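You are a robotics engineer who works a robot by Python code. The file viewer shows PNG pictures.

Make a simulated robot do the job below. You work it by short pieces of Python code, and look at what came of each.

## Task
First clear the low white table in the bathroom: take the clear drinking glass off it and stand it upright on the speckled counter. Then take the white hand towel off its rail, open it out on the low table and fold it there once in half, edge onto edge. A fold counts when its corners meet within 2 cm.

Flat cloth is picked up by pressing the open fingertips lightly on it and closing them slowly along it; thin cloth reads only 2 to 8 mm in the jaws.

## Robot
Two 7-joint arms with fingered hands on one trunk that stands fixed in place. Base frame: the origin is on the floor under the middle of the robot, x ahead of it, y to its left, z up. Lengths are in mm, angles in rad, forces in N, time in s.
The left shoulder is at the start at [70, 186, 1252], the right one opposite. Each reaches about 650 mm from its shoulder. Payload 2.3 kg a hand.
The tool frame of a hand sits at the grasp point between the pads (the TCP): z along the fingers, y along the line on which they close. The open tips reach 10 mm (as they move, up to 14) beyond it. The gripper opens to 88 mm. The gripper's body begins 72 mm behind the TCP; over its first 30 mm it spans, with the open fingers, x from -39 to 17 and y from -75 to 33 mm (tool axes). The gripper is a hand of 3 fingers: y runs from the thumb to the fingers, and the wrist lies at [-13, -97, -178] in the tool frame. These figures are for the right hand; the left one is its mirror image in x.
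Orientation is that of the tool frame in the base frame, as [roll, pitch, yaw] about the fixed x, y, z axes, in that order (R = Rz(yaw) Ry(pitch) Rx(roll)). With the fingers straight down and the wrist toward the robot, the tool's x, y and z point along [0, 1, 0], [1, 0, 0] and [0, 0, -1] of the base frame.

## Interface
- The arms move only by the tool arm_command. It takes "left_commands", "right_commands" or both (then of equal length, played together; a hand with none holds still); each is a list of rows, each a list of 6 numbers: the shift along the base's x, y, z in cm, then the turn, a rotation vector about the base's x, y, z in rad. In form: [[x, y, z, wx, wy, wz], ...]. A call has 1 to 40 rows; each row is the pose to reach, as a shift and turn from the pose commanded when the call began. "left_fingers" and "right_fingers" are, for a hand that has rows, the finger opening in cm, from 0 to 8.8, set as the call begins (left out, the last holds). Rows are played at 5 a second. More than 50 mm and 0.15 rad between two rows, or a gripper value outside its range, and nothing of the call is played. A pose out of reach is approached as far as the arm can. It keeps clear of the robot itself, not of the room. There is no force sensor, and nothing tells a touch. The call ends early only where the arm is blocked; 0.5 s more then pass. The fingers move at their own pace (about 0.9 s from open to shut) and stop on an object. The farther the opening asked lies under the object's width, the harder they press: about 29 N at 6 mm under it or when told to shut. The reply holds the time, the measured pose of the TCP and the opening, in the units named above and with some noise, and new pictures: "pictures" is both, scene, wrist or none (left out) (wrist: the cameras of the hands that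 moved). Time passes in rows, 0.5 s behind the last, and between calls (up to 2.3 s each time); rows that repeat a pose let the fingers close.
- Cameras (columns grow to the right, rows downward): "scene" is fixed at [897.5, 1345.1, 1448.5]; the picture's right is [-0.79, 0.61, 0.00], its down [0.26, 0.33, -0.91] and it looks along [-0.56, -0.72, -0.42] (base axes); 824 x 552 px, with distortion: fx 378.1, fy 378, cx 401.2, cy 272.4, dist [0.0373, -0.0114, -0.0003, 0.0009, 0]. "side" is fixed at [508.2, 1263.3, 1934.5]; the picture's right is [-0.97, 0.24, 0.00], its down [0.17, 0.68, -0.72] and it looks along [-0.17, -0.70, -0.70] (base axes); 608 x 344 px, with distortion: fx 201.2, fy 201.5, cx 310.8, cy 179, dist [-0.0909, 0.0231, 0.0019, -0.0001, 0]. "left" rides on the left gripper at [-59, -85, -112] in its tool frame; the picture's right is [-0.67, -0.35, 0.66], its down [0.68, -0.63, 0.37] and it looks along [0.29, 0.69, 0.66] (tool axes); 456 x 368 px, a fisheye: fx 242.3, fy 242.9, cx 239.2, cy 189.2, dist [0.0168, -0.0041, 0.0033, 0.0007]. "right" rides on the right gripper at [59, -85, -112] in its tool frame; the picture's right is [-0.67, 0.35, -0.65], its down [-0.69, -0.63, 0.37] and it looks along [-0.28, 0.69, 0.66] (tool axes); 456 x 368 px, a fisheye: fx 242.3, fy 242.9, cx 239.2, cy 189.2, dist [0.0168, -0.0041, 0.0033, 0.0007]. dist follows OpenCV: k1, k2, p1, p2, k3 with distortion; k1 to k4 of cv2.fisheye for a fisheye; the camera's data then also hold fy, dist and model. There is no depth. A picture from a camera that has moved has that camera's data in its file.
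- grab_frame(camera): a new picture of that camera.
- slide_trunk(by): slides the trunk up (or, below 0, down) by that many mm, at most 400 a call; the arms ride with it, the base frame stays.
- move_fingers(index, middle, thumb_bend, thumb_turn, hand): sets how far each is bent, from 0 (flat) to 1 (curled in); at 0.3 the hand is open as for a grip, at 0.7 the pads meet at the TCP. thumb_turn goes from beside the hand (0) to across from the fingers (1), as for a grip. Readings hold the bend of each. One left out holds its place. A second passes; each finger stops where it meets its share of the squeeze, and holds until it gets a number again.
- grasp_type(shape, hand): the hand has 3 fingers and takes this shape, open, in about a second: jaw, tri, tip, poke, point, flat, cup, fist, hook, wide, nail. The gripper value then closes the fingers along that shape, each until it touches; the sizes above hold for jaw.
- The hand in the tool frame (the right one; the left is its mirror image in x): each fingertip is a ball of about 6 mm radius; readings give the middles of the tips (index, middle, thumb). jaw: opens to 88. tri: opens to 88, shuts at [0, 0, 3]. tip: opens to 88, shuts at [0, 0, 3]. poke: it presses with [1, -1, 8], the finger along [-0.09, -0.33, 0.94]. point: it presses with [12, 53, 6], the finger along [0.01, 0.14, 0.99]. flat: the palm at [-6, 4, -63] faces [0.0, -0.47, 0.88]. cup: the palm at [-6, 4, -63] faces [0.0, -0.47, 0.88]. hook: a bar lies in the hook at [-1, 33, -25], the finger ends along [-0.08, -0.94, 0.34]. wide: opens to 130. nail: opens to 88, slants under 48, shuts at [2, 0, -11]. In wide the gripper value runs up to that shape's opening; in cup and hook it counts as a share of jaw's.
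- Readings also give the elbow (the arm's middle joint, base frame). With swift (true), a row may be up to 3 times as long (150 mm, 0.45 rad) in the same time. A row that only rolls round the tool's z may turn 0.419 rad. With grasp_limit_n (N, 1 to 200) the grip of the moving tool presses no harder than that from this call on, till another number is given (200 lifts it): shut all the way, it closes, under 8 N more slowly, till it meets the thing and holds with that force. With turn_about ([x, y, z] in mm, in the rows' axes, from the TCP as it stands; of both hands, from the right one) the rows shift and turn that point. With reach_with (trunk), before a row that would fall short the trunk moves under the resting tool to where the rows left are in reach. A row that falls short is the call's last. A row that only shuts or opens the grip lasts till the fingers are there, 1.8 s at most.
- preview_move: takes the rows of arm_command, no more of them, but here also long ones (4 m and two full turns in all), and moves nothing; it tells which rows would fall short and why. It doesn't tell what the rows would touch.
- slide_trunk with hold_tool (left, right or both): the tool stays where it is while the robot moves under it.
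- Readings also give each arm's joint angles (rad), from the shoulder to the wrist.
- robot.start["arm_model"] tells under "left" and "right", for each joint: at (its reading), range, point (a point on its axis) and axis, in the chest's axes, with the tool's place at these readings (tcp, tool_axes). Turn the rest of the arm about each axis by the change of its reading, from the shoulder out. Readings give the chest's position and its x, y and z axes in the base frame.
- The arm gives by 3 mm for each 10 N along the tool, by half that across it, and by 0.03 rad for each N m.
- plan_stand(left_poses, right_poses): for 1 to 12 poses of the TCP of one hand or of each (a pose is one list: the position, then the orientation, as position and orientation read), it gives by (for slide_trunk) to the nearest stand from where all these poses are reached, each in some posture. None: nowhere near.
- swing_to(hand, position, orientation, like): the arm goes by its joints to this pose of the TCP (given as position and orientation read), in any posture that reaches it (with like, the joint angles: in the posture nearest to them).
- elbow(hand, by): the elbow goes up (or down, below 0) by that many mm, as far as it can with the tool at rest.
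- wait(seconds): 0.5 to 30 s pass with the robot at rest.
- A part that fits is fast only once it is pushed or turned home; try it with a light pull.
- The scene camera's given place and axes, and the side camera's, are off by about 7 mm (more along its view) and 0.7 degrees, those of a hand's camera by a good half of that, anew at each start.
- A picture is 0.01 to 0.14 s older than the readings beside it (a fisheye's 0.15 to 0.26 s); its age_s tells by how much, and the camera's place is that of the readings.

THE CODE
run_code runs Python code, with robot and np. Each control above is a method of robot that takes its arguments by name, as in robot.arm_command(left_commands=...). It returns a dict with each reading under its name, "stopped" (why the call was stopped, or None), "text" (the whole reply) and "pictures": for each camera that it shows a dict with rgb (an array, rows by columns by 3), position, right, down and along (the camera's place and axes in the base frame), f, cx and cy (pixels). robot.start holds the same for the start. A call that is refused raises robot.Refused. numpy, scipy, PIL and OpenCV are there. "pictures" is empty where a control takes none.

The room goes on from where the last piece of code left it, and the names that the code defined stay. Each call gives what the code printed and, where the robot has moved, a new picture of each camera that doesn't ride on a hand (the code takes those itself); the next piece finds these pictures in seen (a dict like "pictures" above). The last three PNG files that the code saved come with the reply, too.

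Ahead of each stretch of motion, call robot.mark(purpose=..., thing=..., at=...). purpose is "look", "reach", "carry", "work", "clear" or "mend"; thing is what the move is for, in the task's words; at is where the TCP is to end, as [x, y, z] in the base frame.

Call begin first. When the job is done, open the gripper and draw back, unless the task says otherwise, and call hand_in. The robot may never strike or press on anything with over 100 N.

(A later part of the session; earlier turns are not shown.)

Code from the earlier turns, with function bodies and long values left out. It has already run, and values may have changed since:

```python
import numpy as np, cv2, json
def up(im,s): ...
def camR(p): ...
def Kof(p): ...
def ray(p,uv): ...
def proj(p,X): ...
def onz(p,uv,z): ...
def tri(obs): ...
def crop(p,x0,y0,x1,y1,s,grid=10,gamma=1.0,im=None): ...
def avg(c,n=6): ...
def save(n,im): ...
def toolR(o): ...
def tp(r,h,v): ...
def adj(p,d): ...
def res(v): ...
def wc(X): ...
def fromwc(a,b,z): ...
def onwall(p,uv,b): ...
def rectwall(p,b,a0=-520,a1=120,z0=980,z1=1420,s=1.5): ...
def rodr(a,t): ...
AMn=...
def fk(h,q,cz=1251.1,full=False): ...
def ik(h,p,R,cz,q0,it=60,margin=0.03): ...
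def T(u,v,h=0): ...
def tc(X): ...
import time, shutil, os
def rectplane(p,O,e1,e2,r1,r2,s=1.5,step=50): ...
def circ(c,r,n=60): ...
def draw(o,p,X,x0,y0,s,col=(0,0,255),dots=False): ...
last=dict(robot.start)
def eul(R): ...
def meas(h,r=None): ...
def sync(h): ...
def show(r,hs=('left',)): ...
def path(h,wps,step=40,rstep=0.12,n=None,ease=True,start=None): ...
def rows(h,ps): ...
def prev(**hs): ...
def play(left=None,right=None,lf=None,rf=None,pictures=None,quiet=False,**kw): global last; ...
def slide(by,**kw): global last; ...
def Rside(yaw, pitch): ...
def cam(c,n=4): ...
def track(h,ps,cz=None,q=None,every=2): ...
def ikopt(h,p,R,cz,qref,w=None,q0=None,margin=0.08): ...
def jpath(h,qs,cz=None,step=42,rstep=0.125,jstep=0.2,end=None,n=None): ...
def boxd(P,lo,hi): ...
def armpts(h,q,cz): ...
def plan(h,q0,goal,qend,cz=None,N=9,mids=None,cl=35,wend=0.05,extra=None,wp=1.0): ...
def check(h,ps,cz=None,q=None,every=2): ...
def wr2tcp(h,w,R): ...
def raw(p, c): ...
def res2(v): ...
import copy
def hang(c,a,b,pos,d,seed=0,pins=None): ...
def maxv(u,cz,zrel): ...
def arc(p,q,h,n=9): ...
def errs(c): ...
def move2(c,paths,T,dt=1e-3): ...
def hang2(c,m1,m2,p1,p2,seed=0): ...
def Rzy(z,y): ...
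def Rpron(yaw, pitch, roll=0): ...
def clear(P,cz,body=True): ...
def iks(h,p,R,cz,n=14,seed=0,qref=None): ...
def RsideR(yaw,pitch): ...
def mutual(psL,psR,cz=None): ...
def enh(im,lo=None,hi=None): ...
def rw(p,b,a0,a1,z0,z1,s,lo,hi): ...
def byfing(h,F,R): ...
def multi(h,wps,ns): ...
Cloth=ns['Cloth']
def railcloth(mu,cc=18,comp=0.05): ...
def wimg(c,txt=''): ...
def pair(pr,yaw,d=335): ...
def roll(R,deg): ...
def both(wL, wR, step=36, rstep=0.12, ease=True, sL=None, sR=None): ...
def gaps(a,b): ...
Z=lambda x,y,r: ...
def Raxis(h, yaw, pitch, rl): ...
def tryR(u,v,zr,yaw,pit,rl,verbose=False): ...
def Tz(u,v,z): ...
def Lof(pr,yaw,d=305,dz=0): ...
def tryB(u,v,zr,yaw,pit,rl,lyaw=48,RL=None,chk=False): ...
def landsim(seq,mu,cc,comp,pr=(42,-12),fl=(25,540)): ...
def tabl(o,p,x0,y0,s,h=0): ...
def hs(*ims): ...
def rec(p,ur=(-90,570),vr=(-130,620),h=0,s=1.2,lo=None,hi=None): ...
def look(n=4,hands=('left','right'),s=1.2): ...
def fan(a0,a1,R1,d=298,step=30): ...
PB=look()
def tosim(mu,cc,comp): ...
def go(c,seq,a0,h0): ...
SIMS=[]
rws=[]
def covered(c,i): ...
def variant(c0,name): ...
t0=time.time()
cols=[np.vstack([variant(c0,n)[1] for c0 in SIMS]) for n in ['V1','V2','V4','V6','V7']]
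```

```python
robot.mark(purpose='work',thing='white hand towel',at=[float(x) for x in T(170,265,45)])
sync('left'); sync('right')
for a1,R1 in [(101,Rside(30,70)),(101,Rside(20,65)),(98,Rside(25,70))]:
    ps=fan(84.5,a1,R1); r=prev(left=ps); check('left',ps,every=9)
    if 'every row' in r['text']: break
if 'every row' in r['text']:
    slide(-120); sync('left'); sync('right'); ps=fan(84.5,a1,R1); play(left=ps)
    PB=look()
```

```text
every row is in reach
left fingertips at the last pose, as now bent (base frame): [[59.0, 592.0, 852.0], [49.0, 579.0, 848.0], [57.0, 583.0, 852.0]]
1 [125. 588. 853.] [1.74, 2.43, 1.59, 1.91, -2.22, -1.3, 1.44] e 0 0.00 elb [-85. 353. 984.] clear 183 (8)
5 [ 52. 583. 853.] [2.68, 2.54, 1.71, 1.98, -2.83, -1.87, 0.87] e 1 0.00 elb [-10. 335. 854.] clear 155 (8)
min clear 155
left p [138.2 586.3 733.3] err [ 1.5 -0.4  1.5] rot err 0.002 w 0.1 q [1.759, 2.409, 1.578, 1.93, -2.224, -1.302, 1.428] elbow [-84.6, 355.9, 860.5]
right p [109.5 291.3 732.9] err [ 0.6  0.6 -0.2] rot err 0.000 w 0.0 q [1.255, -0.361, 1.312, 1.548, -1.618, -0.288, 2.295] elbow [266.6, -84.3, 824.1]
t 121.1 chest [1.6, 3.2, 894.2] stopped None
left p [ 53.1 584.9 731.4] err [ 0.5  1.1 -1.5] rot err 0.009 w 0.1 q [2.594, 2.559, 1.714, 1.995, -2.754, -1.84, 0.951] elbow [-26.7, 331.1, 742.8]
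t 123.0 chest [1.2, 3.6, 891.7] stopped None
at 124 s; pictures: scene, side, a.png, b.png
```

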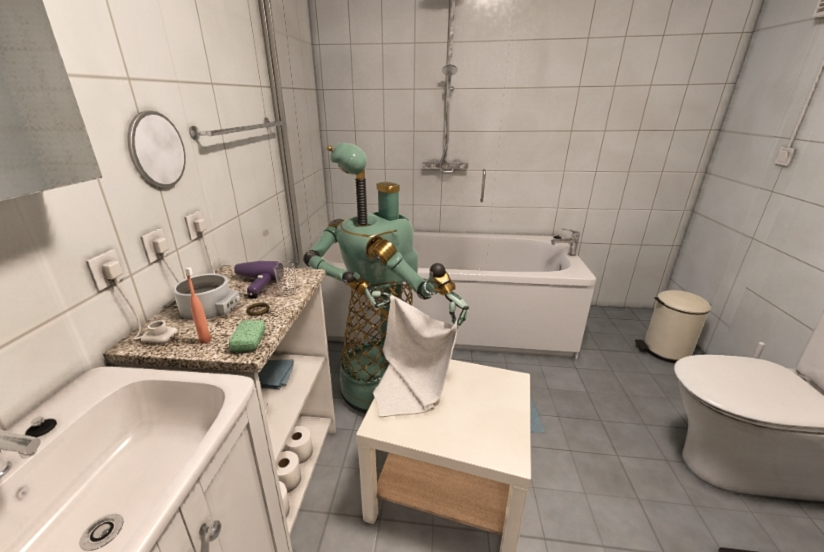

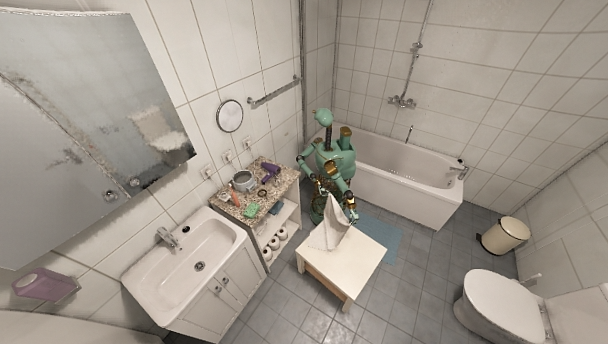

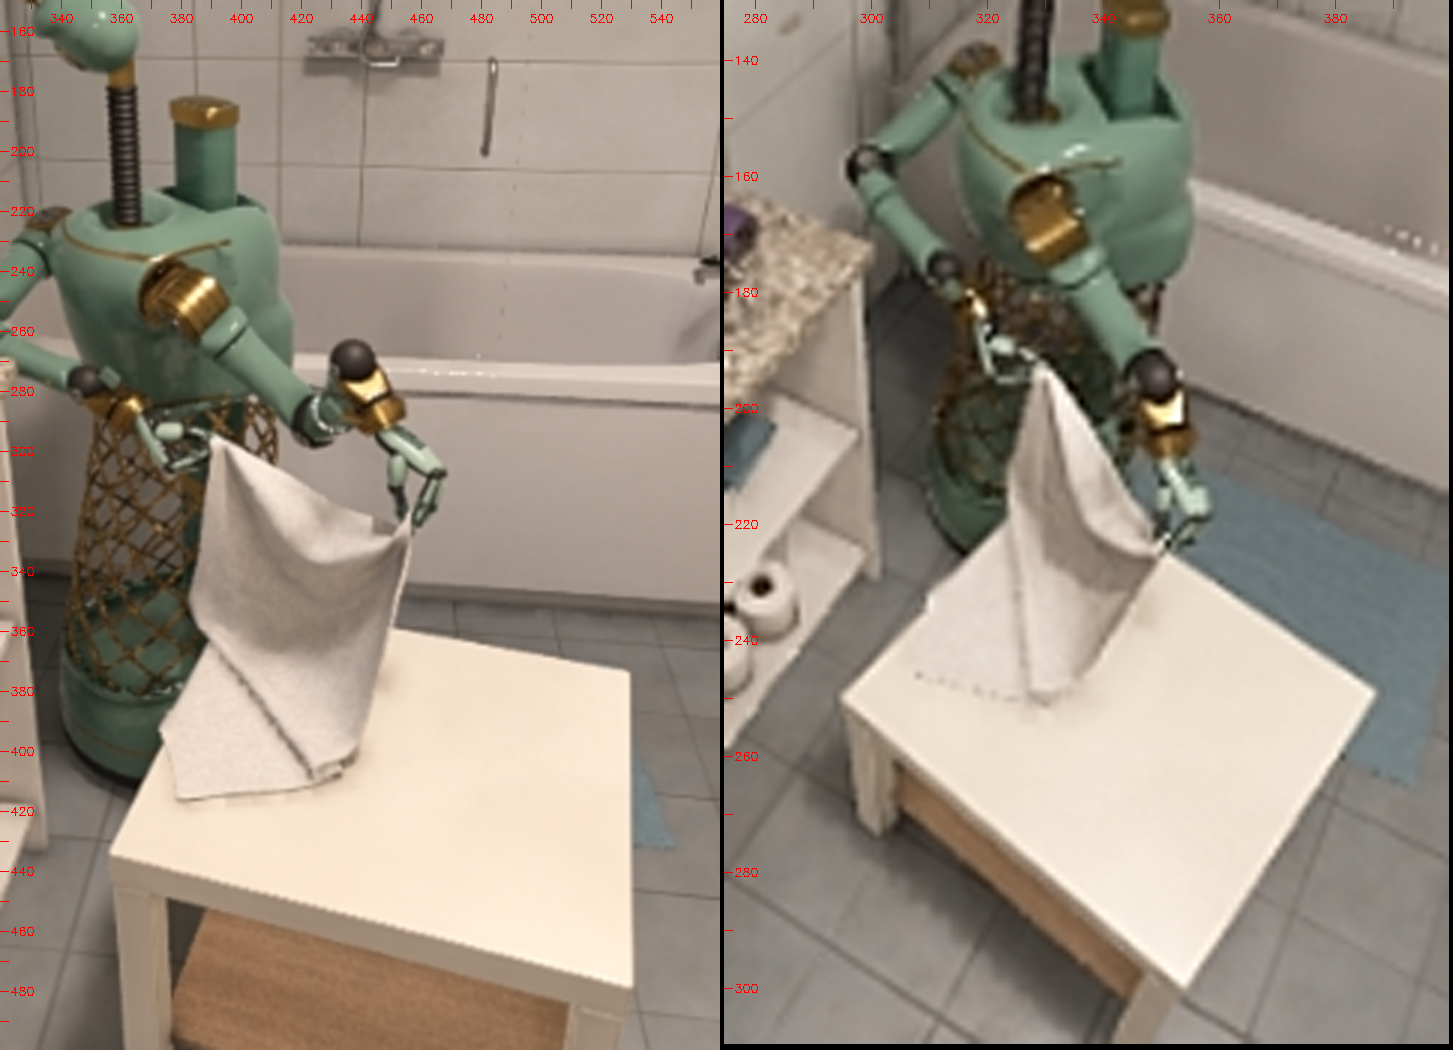

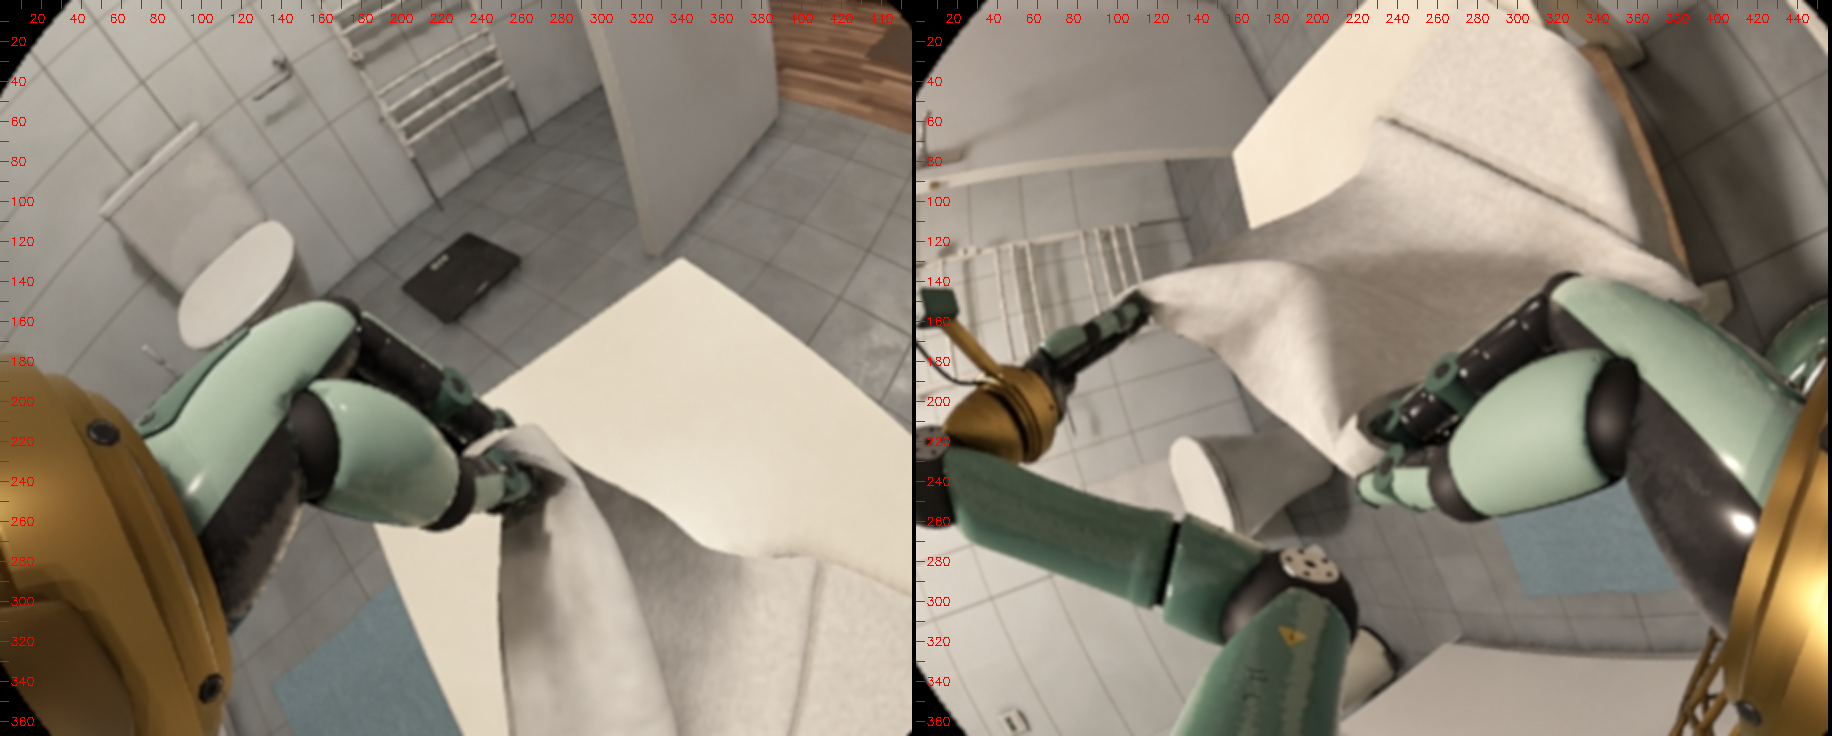

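```python
sync('left'); sync('right')
PB=look(4,('left','right'))
print({k:(v if not isinstance(v,dict) else list(v.keys())) for k,v in last.items() if k not in('text',)}.keys())
print(meas('left'),meas('right'))
import inspect
```

```text
dict_keys(['stopped', 't', 'left_position', 'left_orientation', 'left_gripper_width', 'left_shape', 'left_bend', 'left_fingertips', 'left_joint angles', 'left_elbow', 'right_position', 'right_orientation', 'right_gripper_width', 'right_shape', 'right_bend', 'right_fingertips', 'right_joint angles', 'right_elbow', "left joints allow a turn about the tool's z of", 'trunk travel left (down, up)', 'chest position', 'chest axes', 'pictures'])
(array([ 53.1, 584.9, 731.4]), array([[-0.8, -0.5,  0.3],
       [-0.5,  0.9,  0.2],
       [-0.3, -0. , -0.9]])) (array([109.3, 290.7, 732.4]), array([[ 0.6,  0.3, -0.7],
       [ 0.6,  0.4,  0.7],
       [ 0.5, -0.9,  0.1]]))
at 124 s; pictures: a.png, b.png
```

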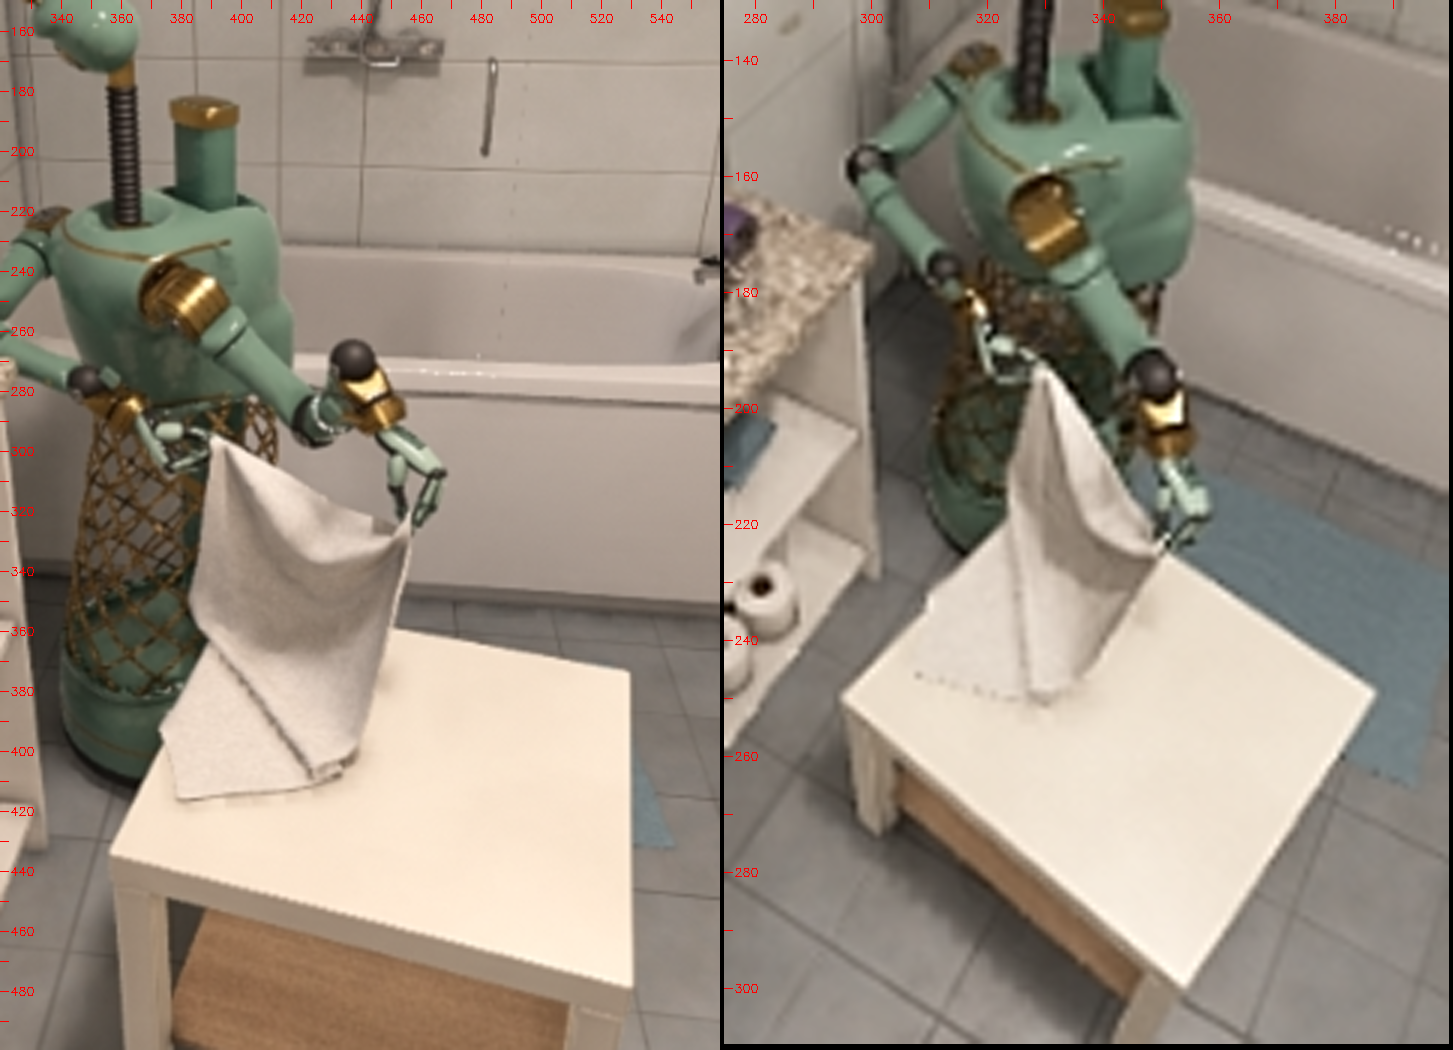

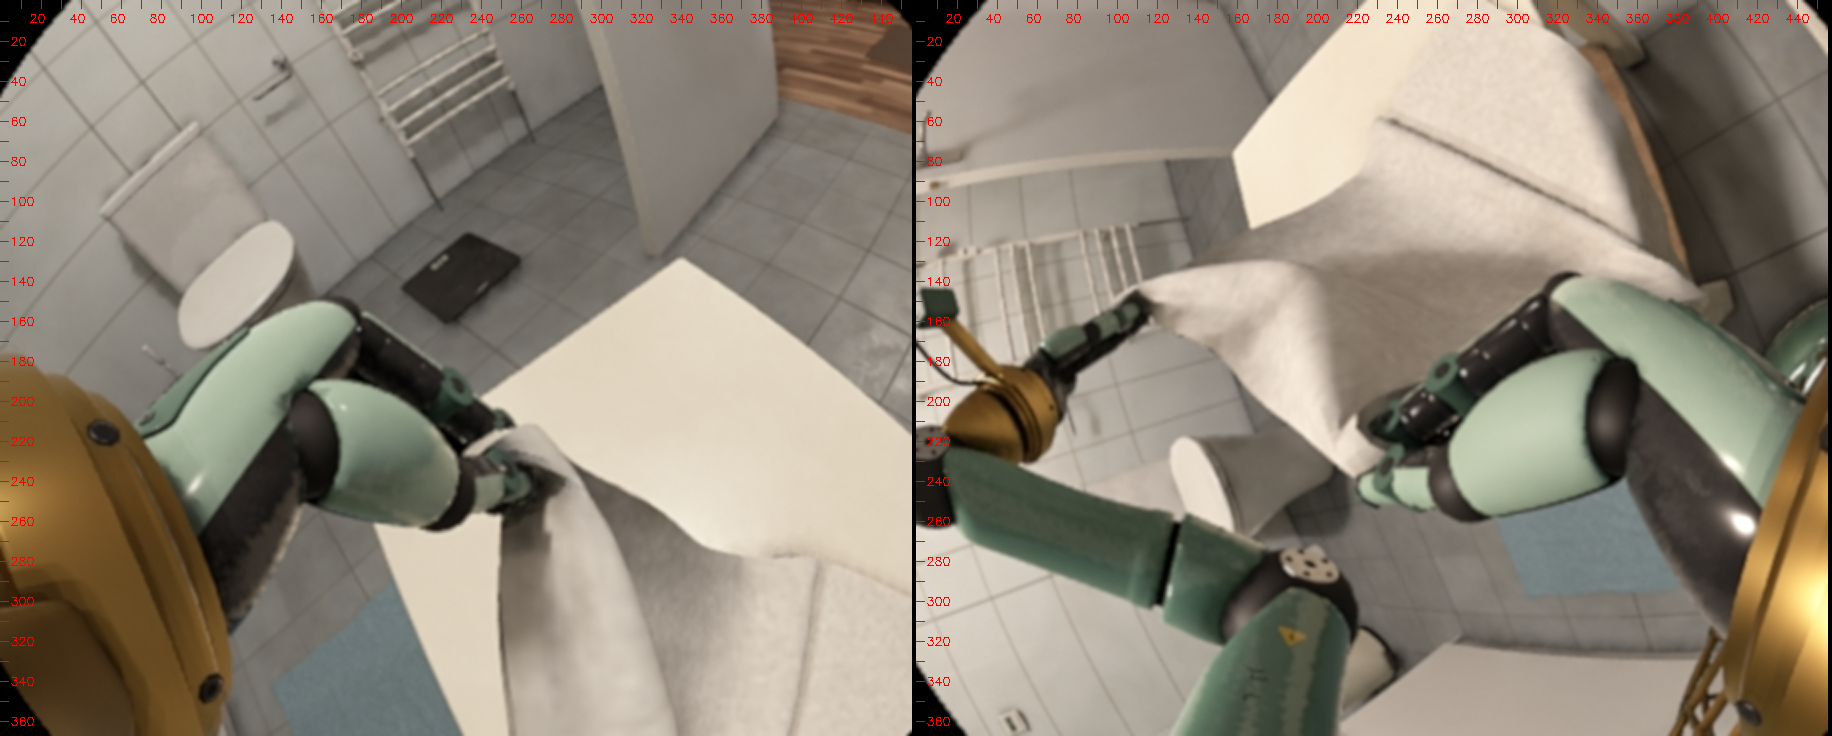

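```python
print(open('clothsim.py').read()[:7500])
for c in SIMS: print({k:v for k,v in c.__dict__.items() if np.isscalar(v)}, c.x[c.pin].round(0), c.x[c.corners()].round(0))
print(AMn['left']['rng'], AMn['right']['rng'])
```

```text
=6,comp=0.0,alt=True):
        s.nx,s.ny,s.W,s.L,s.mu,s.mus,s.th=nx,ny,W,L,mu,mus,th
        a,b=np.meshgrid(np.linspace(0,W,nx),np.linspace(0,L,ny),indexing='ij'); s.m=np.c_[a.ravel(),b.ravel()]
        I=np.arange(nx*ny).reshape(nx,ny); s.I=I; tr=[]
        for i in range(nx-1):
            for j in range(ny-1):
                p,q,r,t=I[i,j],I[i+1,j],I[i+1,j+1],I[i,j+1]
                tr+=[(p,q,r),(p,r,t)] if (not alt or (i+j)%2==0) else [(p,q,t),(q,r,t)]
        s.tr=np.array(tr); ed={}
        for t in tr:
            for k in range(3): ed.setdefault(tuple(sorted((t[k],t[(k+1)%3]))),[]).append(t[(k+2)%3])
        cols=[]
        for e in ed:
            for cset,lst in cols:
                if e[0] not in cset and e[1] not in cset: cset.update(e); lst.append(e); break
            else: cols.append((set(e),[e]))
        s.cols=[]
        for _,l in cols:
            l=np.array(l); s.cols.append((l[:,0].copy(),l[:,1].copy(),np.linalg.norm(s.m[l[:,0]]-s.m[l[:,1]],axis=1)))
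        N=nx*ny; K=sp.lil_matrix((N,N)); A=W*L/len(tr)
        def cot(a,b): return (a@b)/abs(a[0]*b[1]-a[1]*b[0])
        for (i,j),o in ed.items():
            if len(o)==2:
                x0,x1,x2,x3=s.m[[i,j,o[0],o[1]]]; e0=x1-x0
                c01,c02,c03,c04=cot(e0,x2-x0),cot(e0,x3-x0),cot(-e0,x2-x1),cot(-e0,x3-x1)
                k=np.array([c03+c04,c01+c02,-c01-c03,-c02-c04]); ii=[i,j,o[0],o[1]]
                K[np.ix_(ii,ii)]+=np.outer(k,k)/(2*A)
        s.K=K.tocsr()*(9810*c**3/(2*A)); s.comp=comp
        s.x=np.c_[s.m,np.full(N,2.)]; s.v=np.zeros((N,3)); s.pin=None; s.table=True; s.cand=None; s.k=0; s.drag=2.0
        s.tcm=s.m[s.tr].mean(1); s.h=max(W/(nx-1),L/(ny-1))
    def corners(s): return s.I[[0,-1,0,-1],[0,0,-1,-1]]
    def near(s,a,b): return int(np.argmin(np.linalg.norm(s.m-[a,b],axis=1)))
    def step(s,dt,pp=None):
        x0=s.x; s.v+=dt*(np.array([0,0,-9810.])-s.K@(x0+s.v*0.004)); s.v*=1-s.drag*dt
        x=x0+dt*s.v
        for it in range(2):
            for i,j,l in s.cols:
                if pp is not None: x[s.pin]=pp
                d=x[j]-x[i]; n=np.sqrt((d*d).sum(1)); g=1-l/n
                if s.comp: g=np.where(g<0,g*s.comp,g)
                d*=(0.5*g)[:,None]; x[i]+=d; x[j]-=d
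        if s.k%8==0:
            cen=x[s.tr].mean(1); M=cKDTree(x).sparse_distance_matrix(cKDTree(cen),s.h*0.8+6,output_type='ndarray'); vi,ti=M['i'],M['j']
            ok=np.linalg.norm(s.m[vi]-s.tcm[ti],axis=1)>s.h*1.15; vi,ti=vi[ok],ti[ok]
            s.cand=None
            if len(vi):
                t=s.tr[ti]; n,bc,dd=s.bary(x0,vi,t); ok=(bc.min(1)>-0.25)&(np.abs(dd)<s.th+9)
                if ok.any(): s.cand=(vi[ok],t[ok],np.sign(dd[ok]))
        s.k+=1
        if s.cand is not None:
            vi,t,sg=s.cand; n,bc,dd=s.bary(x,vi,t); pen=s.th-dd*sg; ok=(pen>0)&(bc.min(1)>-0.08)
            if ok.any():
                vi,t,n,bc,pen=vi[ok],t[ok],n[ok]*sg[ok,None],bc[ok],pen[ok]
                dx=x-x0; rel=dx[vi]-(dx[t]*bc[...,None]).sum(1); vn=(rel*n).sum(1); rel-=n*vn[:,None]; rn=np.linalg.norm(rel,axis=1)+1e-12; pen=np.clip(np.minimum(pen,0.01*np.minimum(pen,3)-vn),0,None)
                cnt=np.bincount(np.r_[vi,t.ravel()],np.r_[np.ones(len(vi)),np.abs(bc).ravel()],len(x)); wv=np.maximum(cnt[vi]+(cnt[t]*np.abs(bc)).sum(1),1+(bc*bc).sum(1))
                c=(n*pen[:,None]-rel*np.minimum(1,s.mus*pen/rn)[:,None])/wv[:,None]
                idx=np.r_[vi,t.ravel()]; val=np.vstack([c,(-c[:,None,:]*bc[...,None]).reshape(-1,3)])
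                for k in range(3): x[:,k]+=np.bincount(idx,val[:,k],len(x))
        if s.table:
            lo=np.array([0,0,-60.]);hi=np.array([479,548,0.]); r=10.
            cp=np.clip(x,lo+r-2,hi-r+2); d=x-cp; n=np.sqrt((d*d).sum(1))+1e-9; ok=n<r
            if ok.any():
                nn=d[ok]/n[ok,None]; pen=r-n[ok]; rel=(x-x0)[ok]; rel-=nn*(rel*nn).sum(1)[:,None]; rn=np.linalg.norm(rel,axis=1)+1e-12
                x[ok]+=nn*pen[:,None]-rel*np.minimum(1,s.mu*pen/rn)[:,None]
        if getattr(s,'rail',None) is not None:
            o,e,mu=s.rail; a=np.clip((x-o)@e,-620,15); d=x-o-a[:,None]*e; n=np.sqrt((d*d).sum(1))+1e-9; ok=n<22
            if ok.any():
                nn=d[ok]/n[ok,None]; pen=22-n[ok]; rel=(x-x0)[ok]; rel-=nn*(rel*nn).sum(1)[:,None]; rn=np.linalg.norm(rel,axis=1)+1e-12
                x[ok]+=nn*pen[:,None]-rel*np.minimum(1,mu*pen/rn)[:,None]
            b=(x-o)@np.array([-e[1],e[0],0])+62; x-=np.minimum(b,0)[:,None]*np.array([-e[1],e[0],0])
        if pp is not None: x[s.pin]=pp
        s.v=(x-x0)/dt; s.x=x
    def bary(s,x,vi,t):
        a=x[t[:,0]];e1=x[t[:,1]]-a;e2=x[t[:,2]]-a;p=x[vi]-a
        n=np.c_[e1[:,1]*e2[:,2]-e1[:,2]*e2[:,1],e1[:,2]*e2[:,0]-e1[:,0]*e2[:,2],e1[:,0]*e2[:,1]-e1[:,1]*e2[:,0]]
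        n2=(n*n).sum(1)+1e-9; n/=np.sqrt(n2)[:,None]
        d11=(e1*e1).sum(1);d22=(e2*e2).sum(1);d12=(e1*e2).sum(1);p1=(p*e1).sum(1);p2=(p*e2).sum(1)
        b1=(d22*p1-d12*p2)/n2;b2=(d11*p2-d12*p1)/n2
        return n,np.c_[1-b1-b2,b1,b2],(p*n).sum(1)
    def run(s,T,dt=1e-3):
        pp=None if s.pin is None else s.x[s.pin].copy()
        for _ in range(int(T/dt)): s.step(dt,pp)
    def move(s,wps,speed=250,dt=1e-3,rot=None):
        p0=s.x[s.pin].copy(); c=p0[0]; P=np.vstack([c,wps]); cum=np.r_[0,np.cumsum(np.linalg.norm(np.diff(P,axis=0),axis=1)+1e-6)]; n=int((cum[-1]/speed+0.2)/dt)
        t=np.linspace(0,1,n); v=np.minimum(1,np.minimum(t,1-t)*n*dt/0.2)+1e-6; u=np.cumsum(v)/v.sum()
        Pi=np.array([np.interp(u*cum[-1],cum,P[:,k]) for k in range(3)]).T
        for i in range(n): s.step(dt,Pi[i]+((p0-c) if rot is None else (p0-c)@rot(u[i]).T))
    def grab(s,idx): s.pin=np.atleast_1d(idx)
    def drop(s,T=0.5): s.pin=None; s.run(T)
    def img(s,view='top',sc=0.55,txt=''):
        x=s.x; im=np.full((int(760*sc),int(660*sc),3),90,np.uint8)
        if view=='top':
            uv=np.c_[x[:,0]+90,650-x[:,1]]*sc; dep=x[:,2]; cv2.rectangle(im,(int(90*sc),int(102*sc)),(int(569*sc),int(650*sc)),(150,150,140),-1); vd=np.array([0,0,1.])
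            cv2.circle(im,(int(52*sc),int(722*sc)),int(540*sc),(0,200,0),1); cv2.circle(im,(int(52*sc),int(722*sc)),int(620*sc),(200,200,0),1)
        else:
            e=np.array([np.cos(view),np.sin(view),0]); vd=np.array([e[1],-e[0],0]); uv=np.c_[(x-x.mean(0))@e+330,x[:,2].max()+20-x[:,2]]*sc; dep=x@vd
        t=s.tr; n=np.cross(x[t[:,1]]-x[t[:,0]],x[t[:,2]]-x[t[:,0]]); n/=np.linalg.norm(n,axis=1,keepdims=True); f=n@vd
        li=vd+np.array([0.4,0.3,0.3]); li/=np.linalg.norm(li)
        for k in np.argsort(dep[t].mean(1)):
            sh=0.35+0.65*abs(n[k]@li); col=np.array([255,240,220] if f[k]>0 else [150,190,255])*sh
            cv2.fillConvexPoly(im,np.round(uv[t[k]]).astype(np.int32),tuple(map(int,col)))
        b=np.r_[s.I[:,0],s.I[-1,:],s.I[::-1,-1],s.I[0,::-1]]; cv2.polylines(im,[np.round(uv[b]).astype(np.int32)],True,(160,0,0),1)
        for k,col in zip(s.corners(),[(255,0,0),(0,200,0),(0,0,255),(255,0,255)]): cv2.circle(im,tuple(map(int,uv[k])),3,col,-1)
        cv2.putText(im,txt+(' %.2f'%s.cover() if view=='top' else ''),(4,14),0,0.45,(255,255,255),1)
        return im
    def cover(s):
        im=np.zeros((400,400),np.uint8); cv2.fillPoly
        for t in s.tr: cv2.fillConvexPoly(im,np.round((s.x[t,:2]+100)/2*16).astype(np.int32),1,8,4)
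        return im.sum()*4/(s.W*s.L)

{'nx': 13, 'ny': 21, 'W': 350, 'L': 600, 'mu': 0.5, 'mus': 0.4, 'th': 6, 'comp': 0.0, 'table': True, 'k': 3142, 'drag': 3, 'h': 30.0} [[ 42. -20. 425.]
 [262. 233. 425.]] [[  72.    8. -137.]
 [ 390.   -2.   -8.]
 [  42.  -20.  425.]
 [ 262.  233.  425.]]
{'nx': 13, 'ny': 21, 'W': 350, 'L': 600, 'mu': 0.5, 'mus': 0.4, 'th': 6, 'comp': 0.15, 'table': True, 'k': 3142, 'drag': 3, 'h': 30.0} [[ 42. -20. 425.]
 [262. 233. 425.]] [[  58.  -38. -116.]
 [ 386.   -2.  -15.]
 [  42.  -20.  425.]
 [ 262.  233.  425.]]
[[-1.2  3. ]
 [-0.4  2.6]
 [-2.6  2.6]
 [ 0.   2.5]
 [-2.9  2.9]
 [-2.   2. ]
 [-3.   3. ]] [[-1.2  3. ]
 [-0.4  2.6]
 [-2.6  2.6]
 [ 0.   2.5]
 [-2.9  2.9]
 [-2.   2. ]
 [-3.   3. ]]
at 124 s; pictures: none, as the robot has not moved
```

```python
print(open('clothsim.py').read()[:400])
import copy,time
def overlay(c,p,box,s):
    o=crop(p,*box,s); X=np.array([T(*x) for x in c.x]); b=np.r_[c.I[:,0],c.I[-1,:],c.I[::-1,-1],c.I[0,::-1]]
    o=np.ascontiguousarray(np.array(o)); draw(o,p,X[b],box[0],box[1],s,(255,0,0))
    for j in (5,8,11,14,17): draw(o,p,X[c.I[:,j]],box[0],box[1],s,(0,120,255))
    return o
def build(mu=0.5,comp=0.0,cc=30,back=60,low=60):
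    c=Cloth(350,600,13,21,c=cc,mu=mu,comp=comp)
    th=np.radians(116.8); eb=np.array([np.cos(th),np.sin(th),0]); ea=np.array([np.sin(th),-np.cos(th),0]); NR=np.array([391,45,2.])
    b0=150; a=c.m[:,0]-350; b=c.m[:,1]
    c.x=NR+np.outer(a,ea)+np.outer(np.minimum(b,b0),eb)+np.outer(np.maximum(b-b0,0),[0,0,1.])
    k=c.corners(); fx=np.where((b<=120)&(c.x[:,1]>10))[0]; c.grab(np.r_[k[2],k[3],fx]); c.drag=3
    stay=lambda n:[[c.x[i].copy()]*n for i in fx]
    move2(c,[[[35,-5,440],[45,-10,360],[55,-7,284]],[[325-back,170,low+320],[320-back,165,low+240],[174,265,283]]]+stay(3),2.5)
    c.grab([k[2],k[3]]); c.run(0.6); return c
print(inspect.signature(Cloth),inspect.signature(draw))
```

```text
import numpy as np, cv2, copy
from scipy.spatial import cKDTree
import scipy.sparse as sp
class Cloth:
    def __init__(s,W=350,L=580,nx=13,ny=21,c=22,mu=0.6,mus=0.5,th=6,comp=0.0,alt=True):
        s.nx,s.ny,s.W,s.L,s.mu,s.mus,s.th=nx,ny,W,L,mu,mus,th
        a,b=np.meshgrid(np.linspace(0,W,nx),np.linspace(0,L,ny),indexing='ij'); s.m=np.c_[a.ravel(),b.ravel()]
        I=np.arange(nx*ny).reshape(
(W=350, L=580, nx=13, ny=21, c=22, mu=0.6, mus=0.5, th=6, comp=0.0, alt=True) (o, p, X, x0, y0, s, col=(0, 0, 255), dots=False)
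at 124 s; pictures: none, as the robot has not moved
```

```python
t0=time.time()
CS=[build(back=0,low=100),build(back=40,low=40,comp=0.15)]
print(time.time()-t0)
rowsim=[]
for c in CS:
    print(c.x[c.corners()].round(0))
    rowsim.append(hs(overlay(c,PB['scene'],(350,280,490,440),3.2),overlay(c,PB['side'],(290,180,380,265),6),overlay(c,PB['right'],(80,0,420,260),1.96),c.img(sc=0.65)))
save('a.png',rowsim[0]); save('b.png',rowsim[1])
```

```text
7.22652530670166
[[  80.  -24. -110.]
 [ 391.   46.    2.]
 [  55.   -7.  284.]
 [ 174.  265.  283.]]
[[  79.  -23. -111.]
 [ 390.   44.    2.]
 [  55.   -7.  284.]
 [ 174.  265.  283.]]
at 124 s; pictures: none, as the robot has not moved
```

```python
def cmpimg(c,P=None,hand='right'):
    P=P or PB
    return hs(overlay(c,P['scene'],(350,280,490,440),3),overlay(c,P['side'],(290,180,380,265),5.5),overlay(c,P[hand],(80,0,420,260),1.6),c.img(sc=0.6))
save('a.png',cmpimg(CS[0])); save('b.png',cmpimg(CS[1]))
import os; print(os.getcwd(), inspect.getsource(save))
```

```text
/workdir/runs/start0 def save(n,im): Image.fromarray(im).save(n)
at 124 s; pictures: a.png, b.png
```

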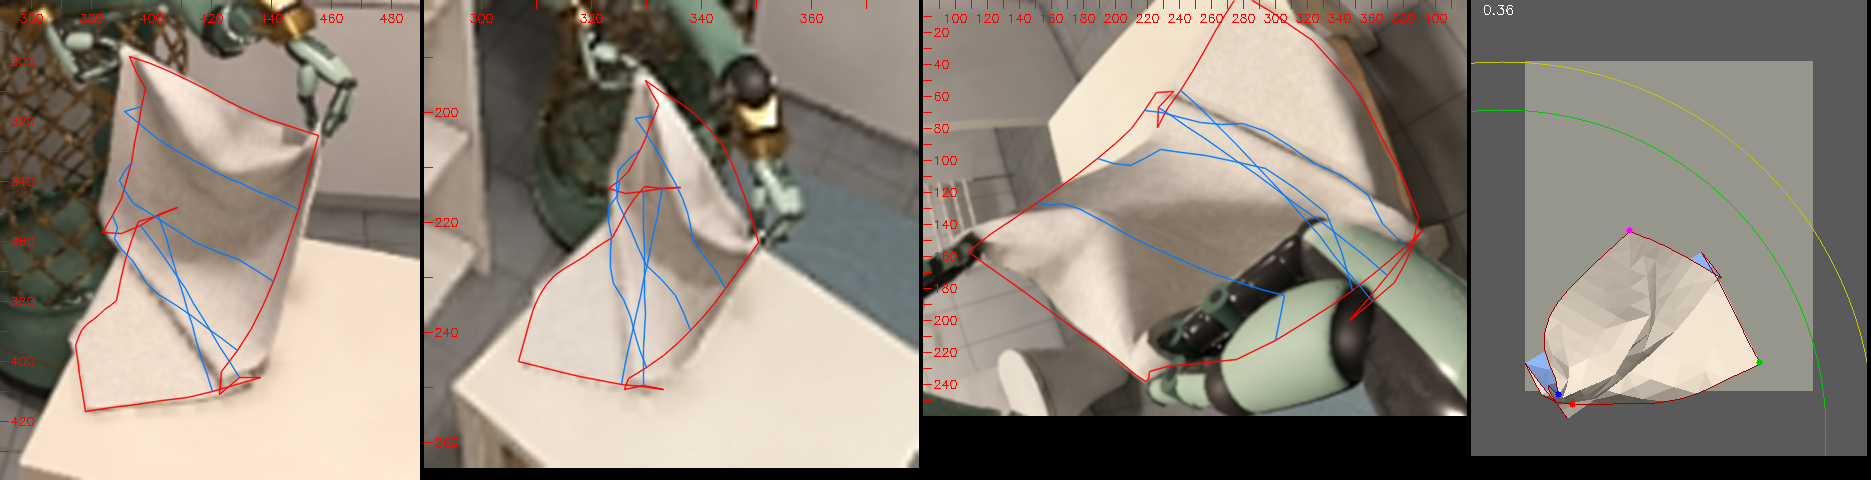

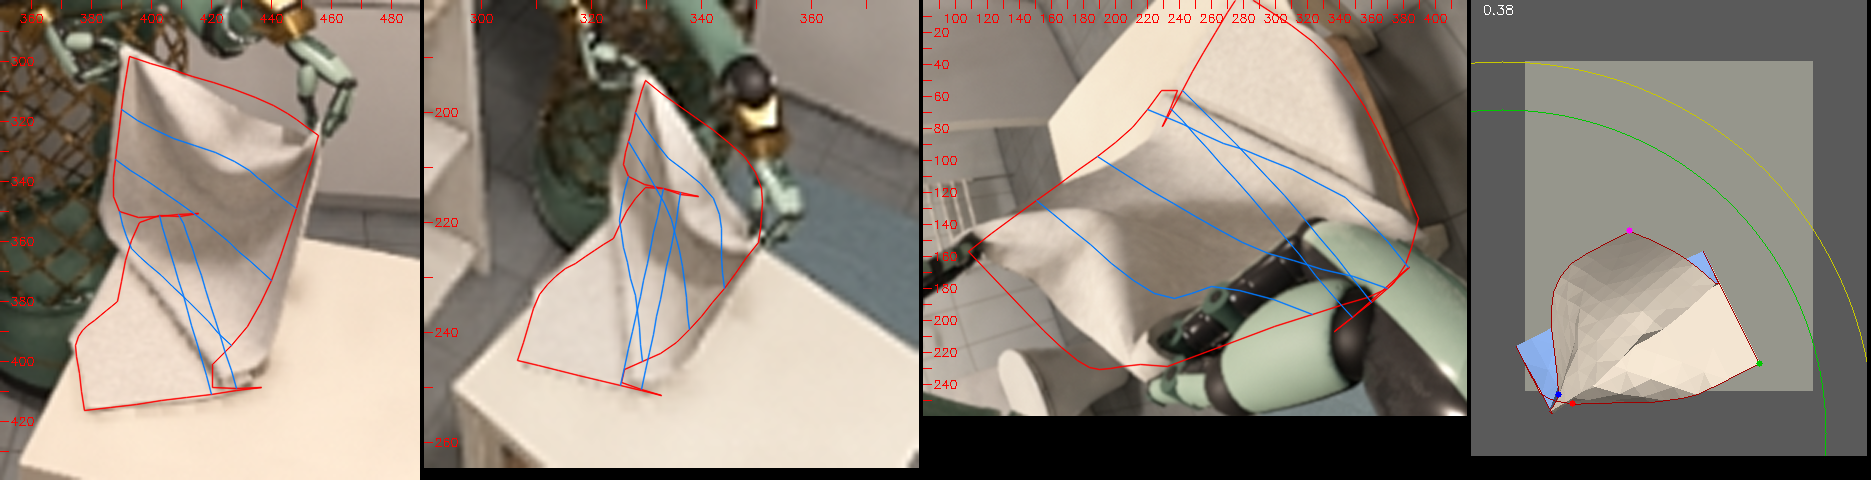

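```python
def S1(c0,fr,hR=110,fl=(30,545,30),via=((40,200,70),),prR=(55,-7),txt=''):
    c=copy.deepcopy(c0); k=c.corners(); pl=np.array([*prR,hR],float); f0=c.x[k[3]].copy()
    move2(c,[[[55,-7,hR],pl],[f0-[0,0,284-hR],fr]],1.8); c.grab(k[2]); c.run(0.4); a=c.img(sc=0.45,txt=txt)
    c.move(list(via)+[fl],speed=300); c.drop(0.3); return c,np.vstack([a,c.img(sc=0.45,txt=str(covered(c,k[3])))])
def S2(c0,fr0,fr,hR=100,prR=(55,-7),txt=''):
    c=copy.deepcopy(c0); k=c.corners(); pl=np.array([*prR,hR],float); f0=c.x[k[3]].copy()
    move2(c,[[[55,-7,hR],pl],[f0-[0,0,284-hR],fr0]],1.8); c.grab(k[3]); c.run(0.4); a=c.img(sc=0.45,txt=txt)
    c.move([fr],speed=300); c.drop(0.3); return c,np.vstack([a,c.img(sc=0.45,txt=str(covered(c,k[2])))])
t0=time.time(); O=[]
O.append(S1(CS[0],(190,290,40),txt='S1 190'))
O.append(S1(CS[0],(280,225,40),txt='S1 280'))
O.append(S1(CS[0],(190,290,40),fl=(-70,480,30),via=((-20,200,70),),txt='S1 190 left'))
O.append(S2(CS[0],(190,290,60),(190,545,30),txt='S2 190'))
O.append(S2(CS[0],(190,290,60),(320,470,30),txt='S2 320'))
O.append(S2(CS[0],(120,320,60),(300,480,30),txt='S2 120-300'))
print(time.time()-t0); save('a.png',hs(*[o[1] for o in O]))
```

```text
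30.091233015060425
at 124 s; pictures: a.png
```

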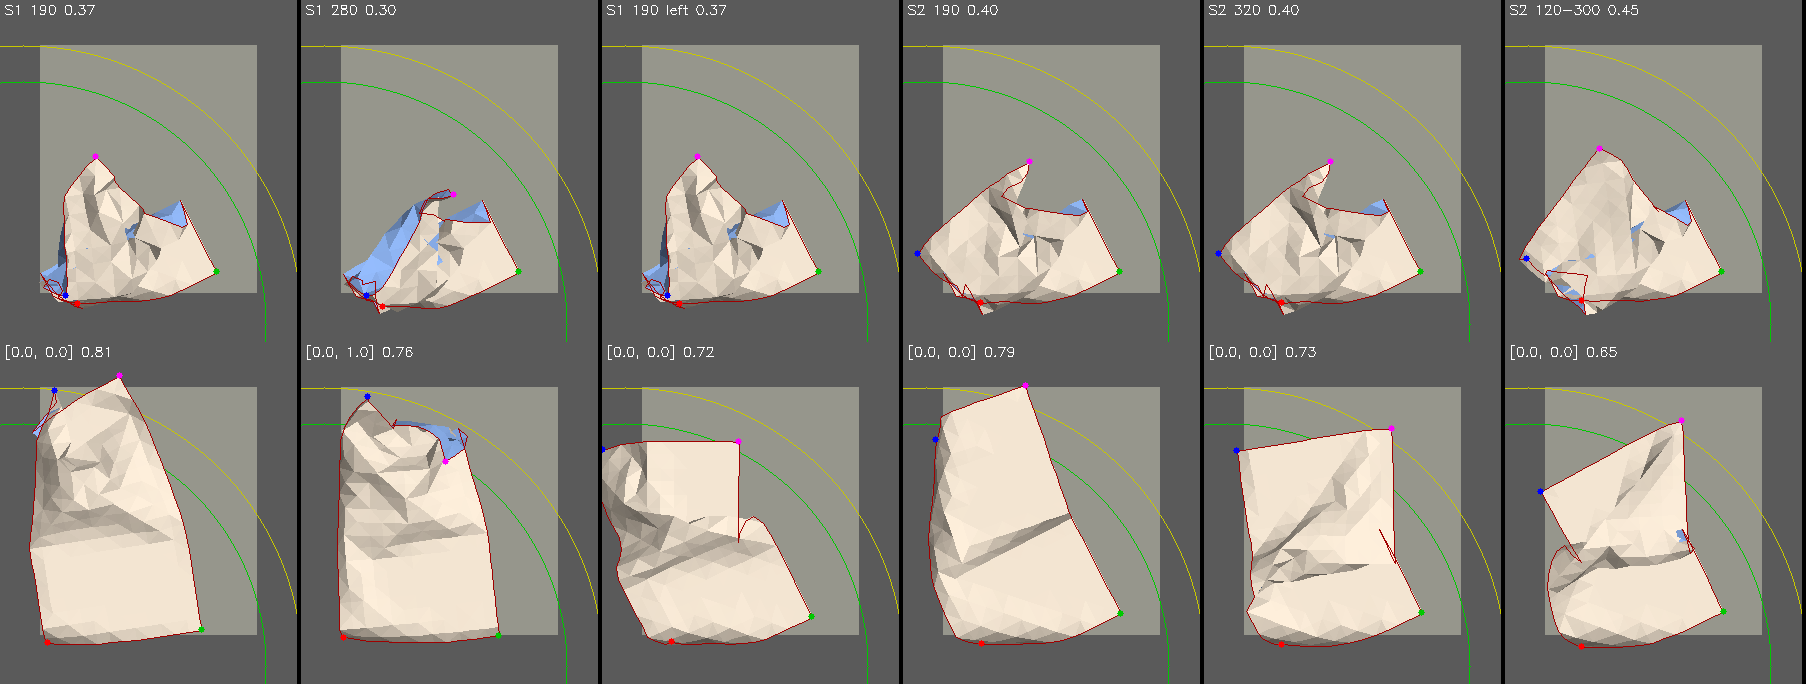

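```python
SH=np.array([-38,-72.])
def onarc(u,r=638,h=30): return [u,SH[1]+np.sqrt(r*r-(u-SH[0])**2),h]
def low(c0,fr0=(190,290,70),hR=95):
    c=copy.deepcopy(c0); k=c.corners(); f0=c.x[k[3]].copy()
    move2(c,[[[55,-7,hR],[55,-7,hR]],[f0-[0,0,284-hR],fr0]],1.6); return c
def pull(c,ab,wps,speed=220,lift=12):
    i=c.near(*ab); c.grab(i); p=c.x[i].copy(); w=[np.array(x,float) for x in wps]
    c.move([p+[0,0,lift]+0.1*(w[0]-p)]+w,speed=speed); c.drop(0.3); return c
def ontab(c):
    im=np.zeros((400,400),np.uint8)
    for t in c.tr: cv2.fillConvexPoly(im,np.round((c.x[t,:2]+100)/2*16).astype(np.int32),1,8,4)
    return im[50:324,50:290].sum()*4/(c.W*c.L)
def ci(c,t=''): return c.img(sc=0.42,txt=t+' on%.2f'%ontab(c))
L0=[low(c) for c in CS]
def drawFR(c0,wps):
    c=copy.deepcopy(c0); c.grab(c.corners()[3]); c.move(wps,speed=260); c.drop(0.3); return c
t0=time.time(); cols=[]; ST={}
for name,w,nxt in [('X120',[onarc(120)],((350,390),[(350,370,12)])),('X190',[onarc(190)],((350,390),[(350,380,12)])),('X190b',[onarc(190)],((350,330),[(380,340,12)])),
               ('Y280',[onarc(280)],((0,600),[(-10,567,25)])),('Y240',[onarc(240)],((0,600),[(-20,567,25)])),('Z',[onarc(120),onarc(200),onarc(280)],((0,600),[(-20,567,25)])),('Y330',[onarc(330)],((0,600),[(-30,567,25)]))]:
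    c=drawFR(L0[0],w); a=ci(c,name); ST[name]=copy.deepcopy(c); pull(c,*nxt); cols.append(np.vstack([a,ci(c)])); ST[name+'2']=c
print(time.time()-t0); save('a.png',hs(*cols))
```

```text
23.18693709373474
at 124 s; pictures: a.png
```

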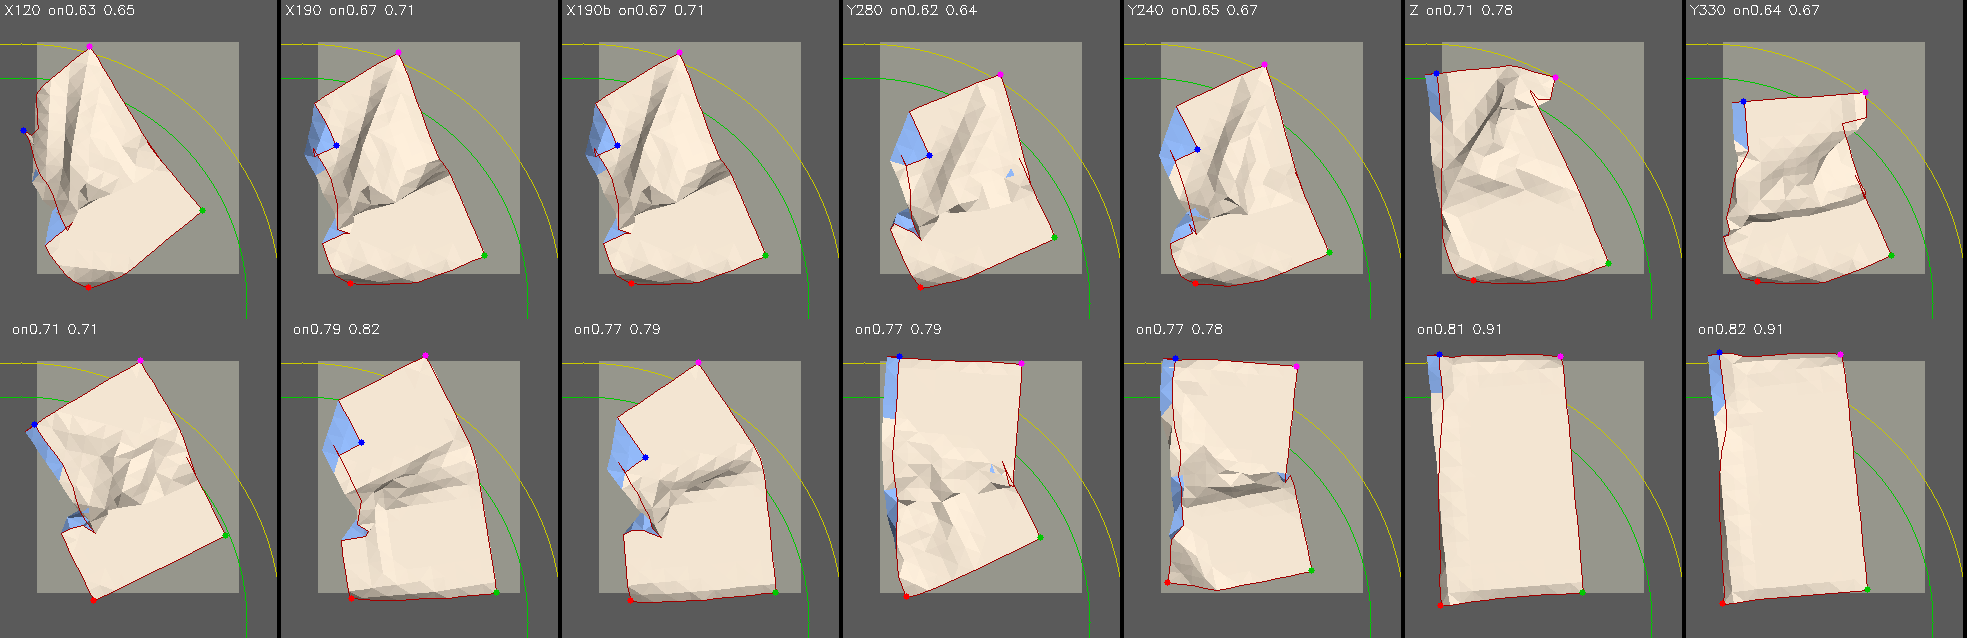

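```python
def low2(c0,ang=66,hR=95,hL=70,d=342):
    c=copy.deepcopy(c0); k=c.corners(); f0=c.x[k[3]].copy(); e=np.array([np.cos(np.radians(ang)),np.sin(np.radians(ang))]); r0=np.array([55,-7])-15*e
    move2(c,[[[48,-20,250],[*r0,hR+20],[*r0,hR]],[[181,280,250],[*(r0+d*e),hR+20],[*(r0+d*e),hL]]],1.6); return c
t0=time.time()
CS2=[CS[0],CS[1],build(mu=0.8,cc=26,back=0,low=100,comp=0.3),build(mu=0.35,cc=33,back=0,low=100,comp=0.1)]
L1=[low2(c) for c in CS2]
def trial(w,fl=(15,565,25)):
    cols=[];o=[]
    for c0 in L1:
        c=drawFR(c0,w); a=ci(c,str(covered(c,c.corners()[2]))); pull(c,(0,600),[fl],lift=25); cols.append(np.vstack([a,ci(c)])); o.append(c)
    return cols,o
r1,o1=trial([onarc(330)]); r2,o2=trial([onarc(130),onarc(220),onarc(300)])
print(time.time()-t0)
save('a.png',hs(*[ci(c) for c in L1])); save('b.png',hs(*r1)); save('c.png',hs(*r2))
```

```text
57.27366518974304
at 124 s; pictures: a.png, b.png, c.png
```

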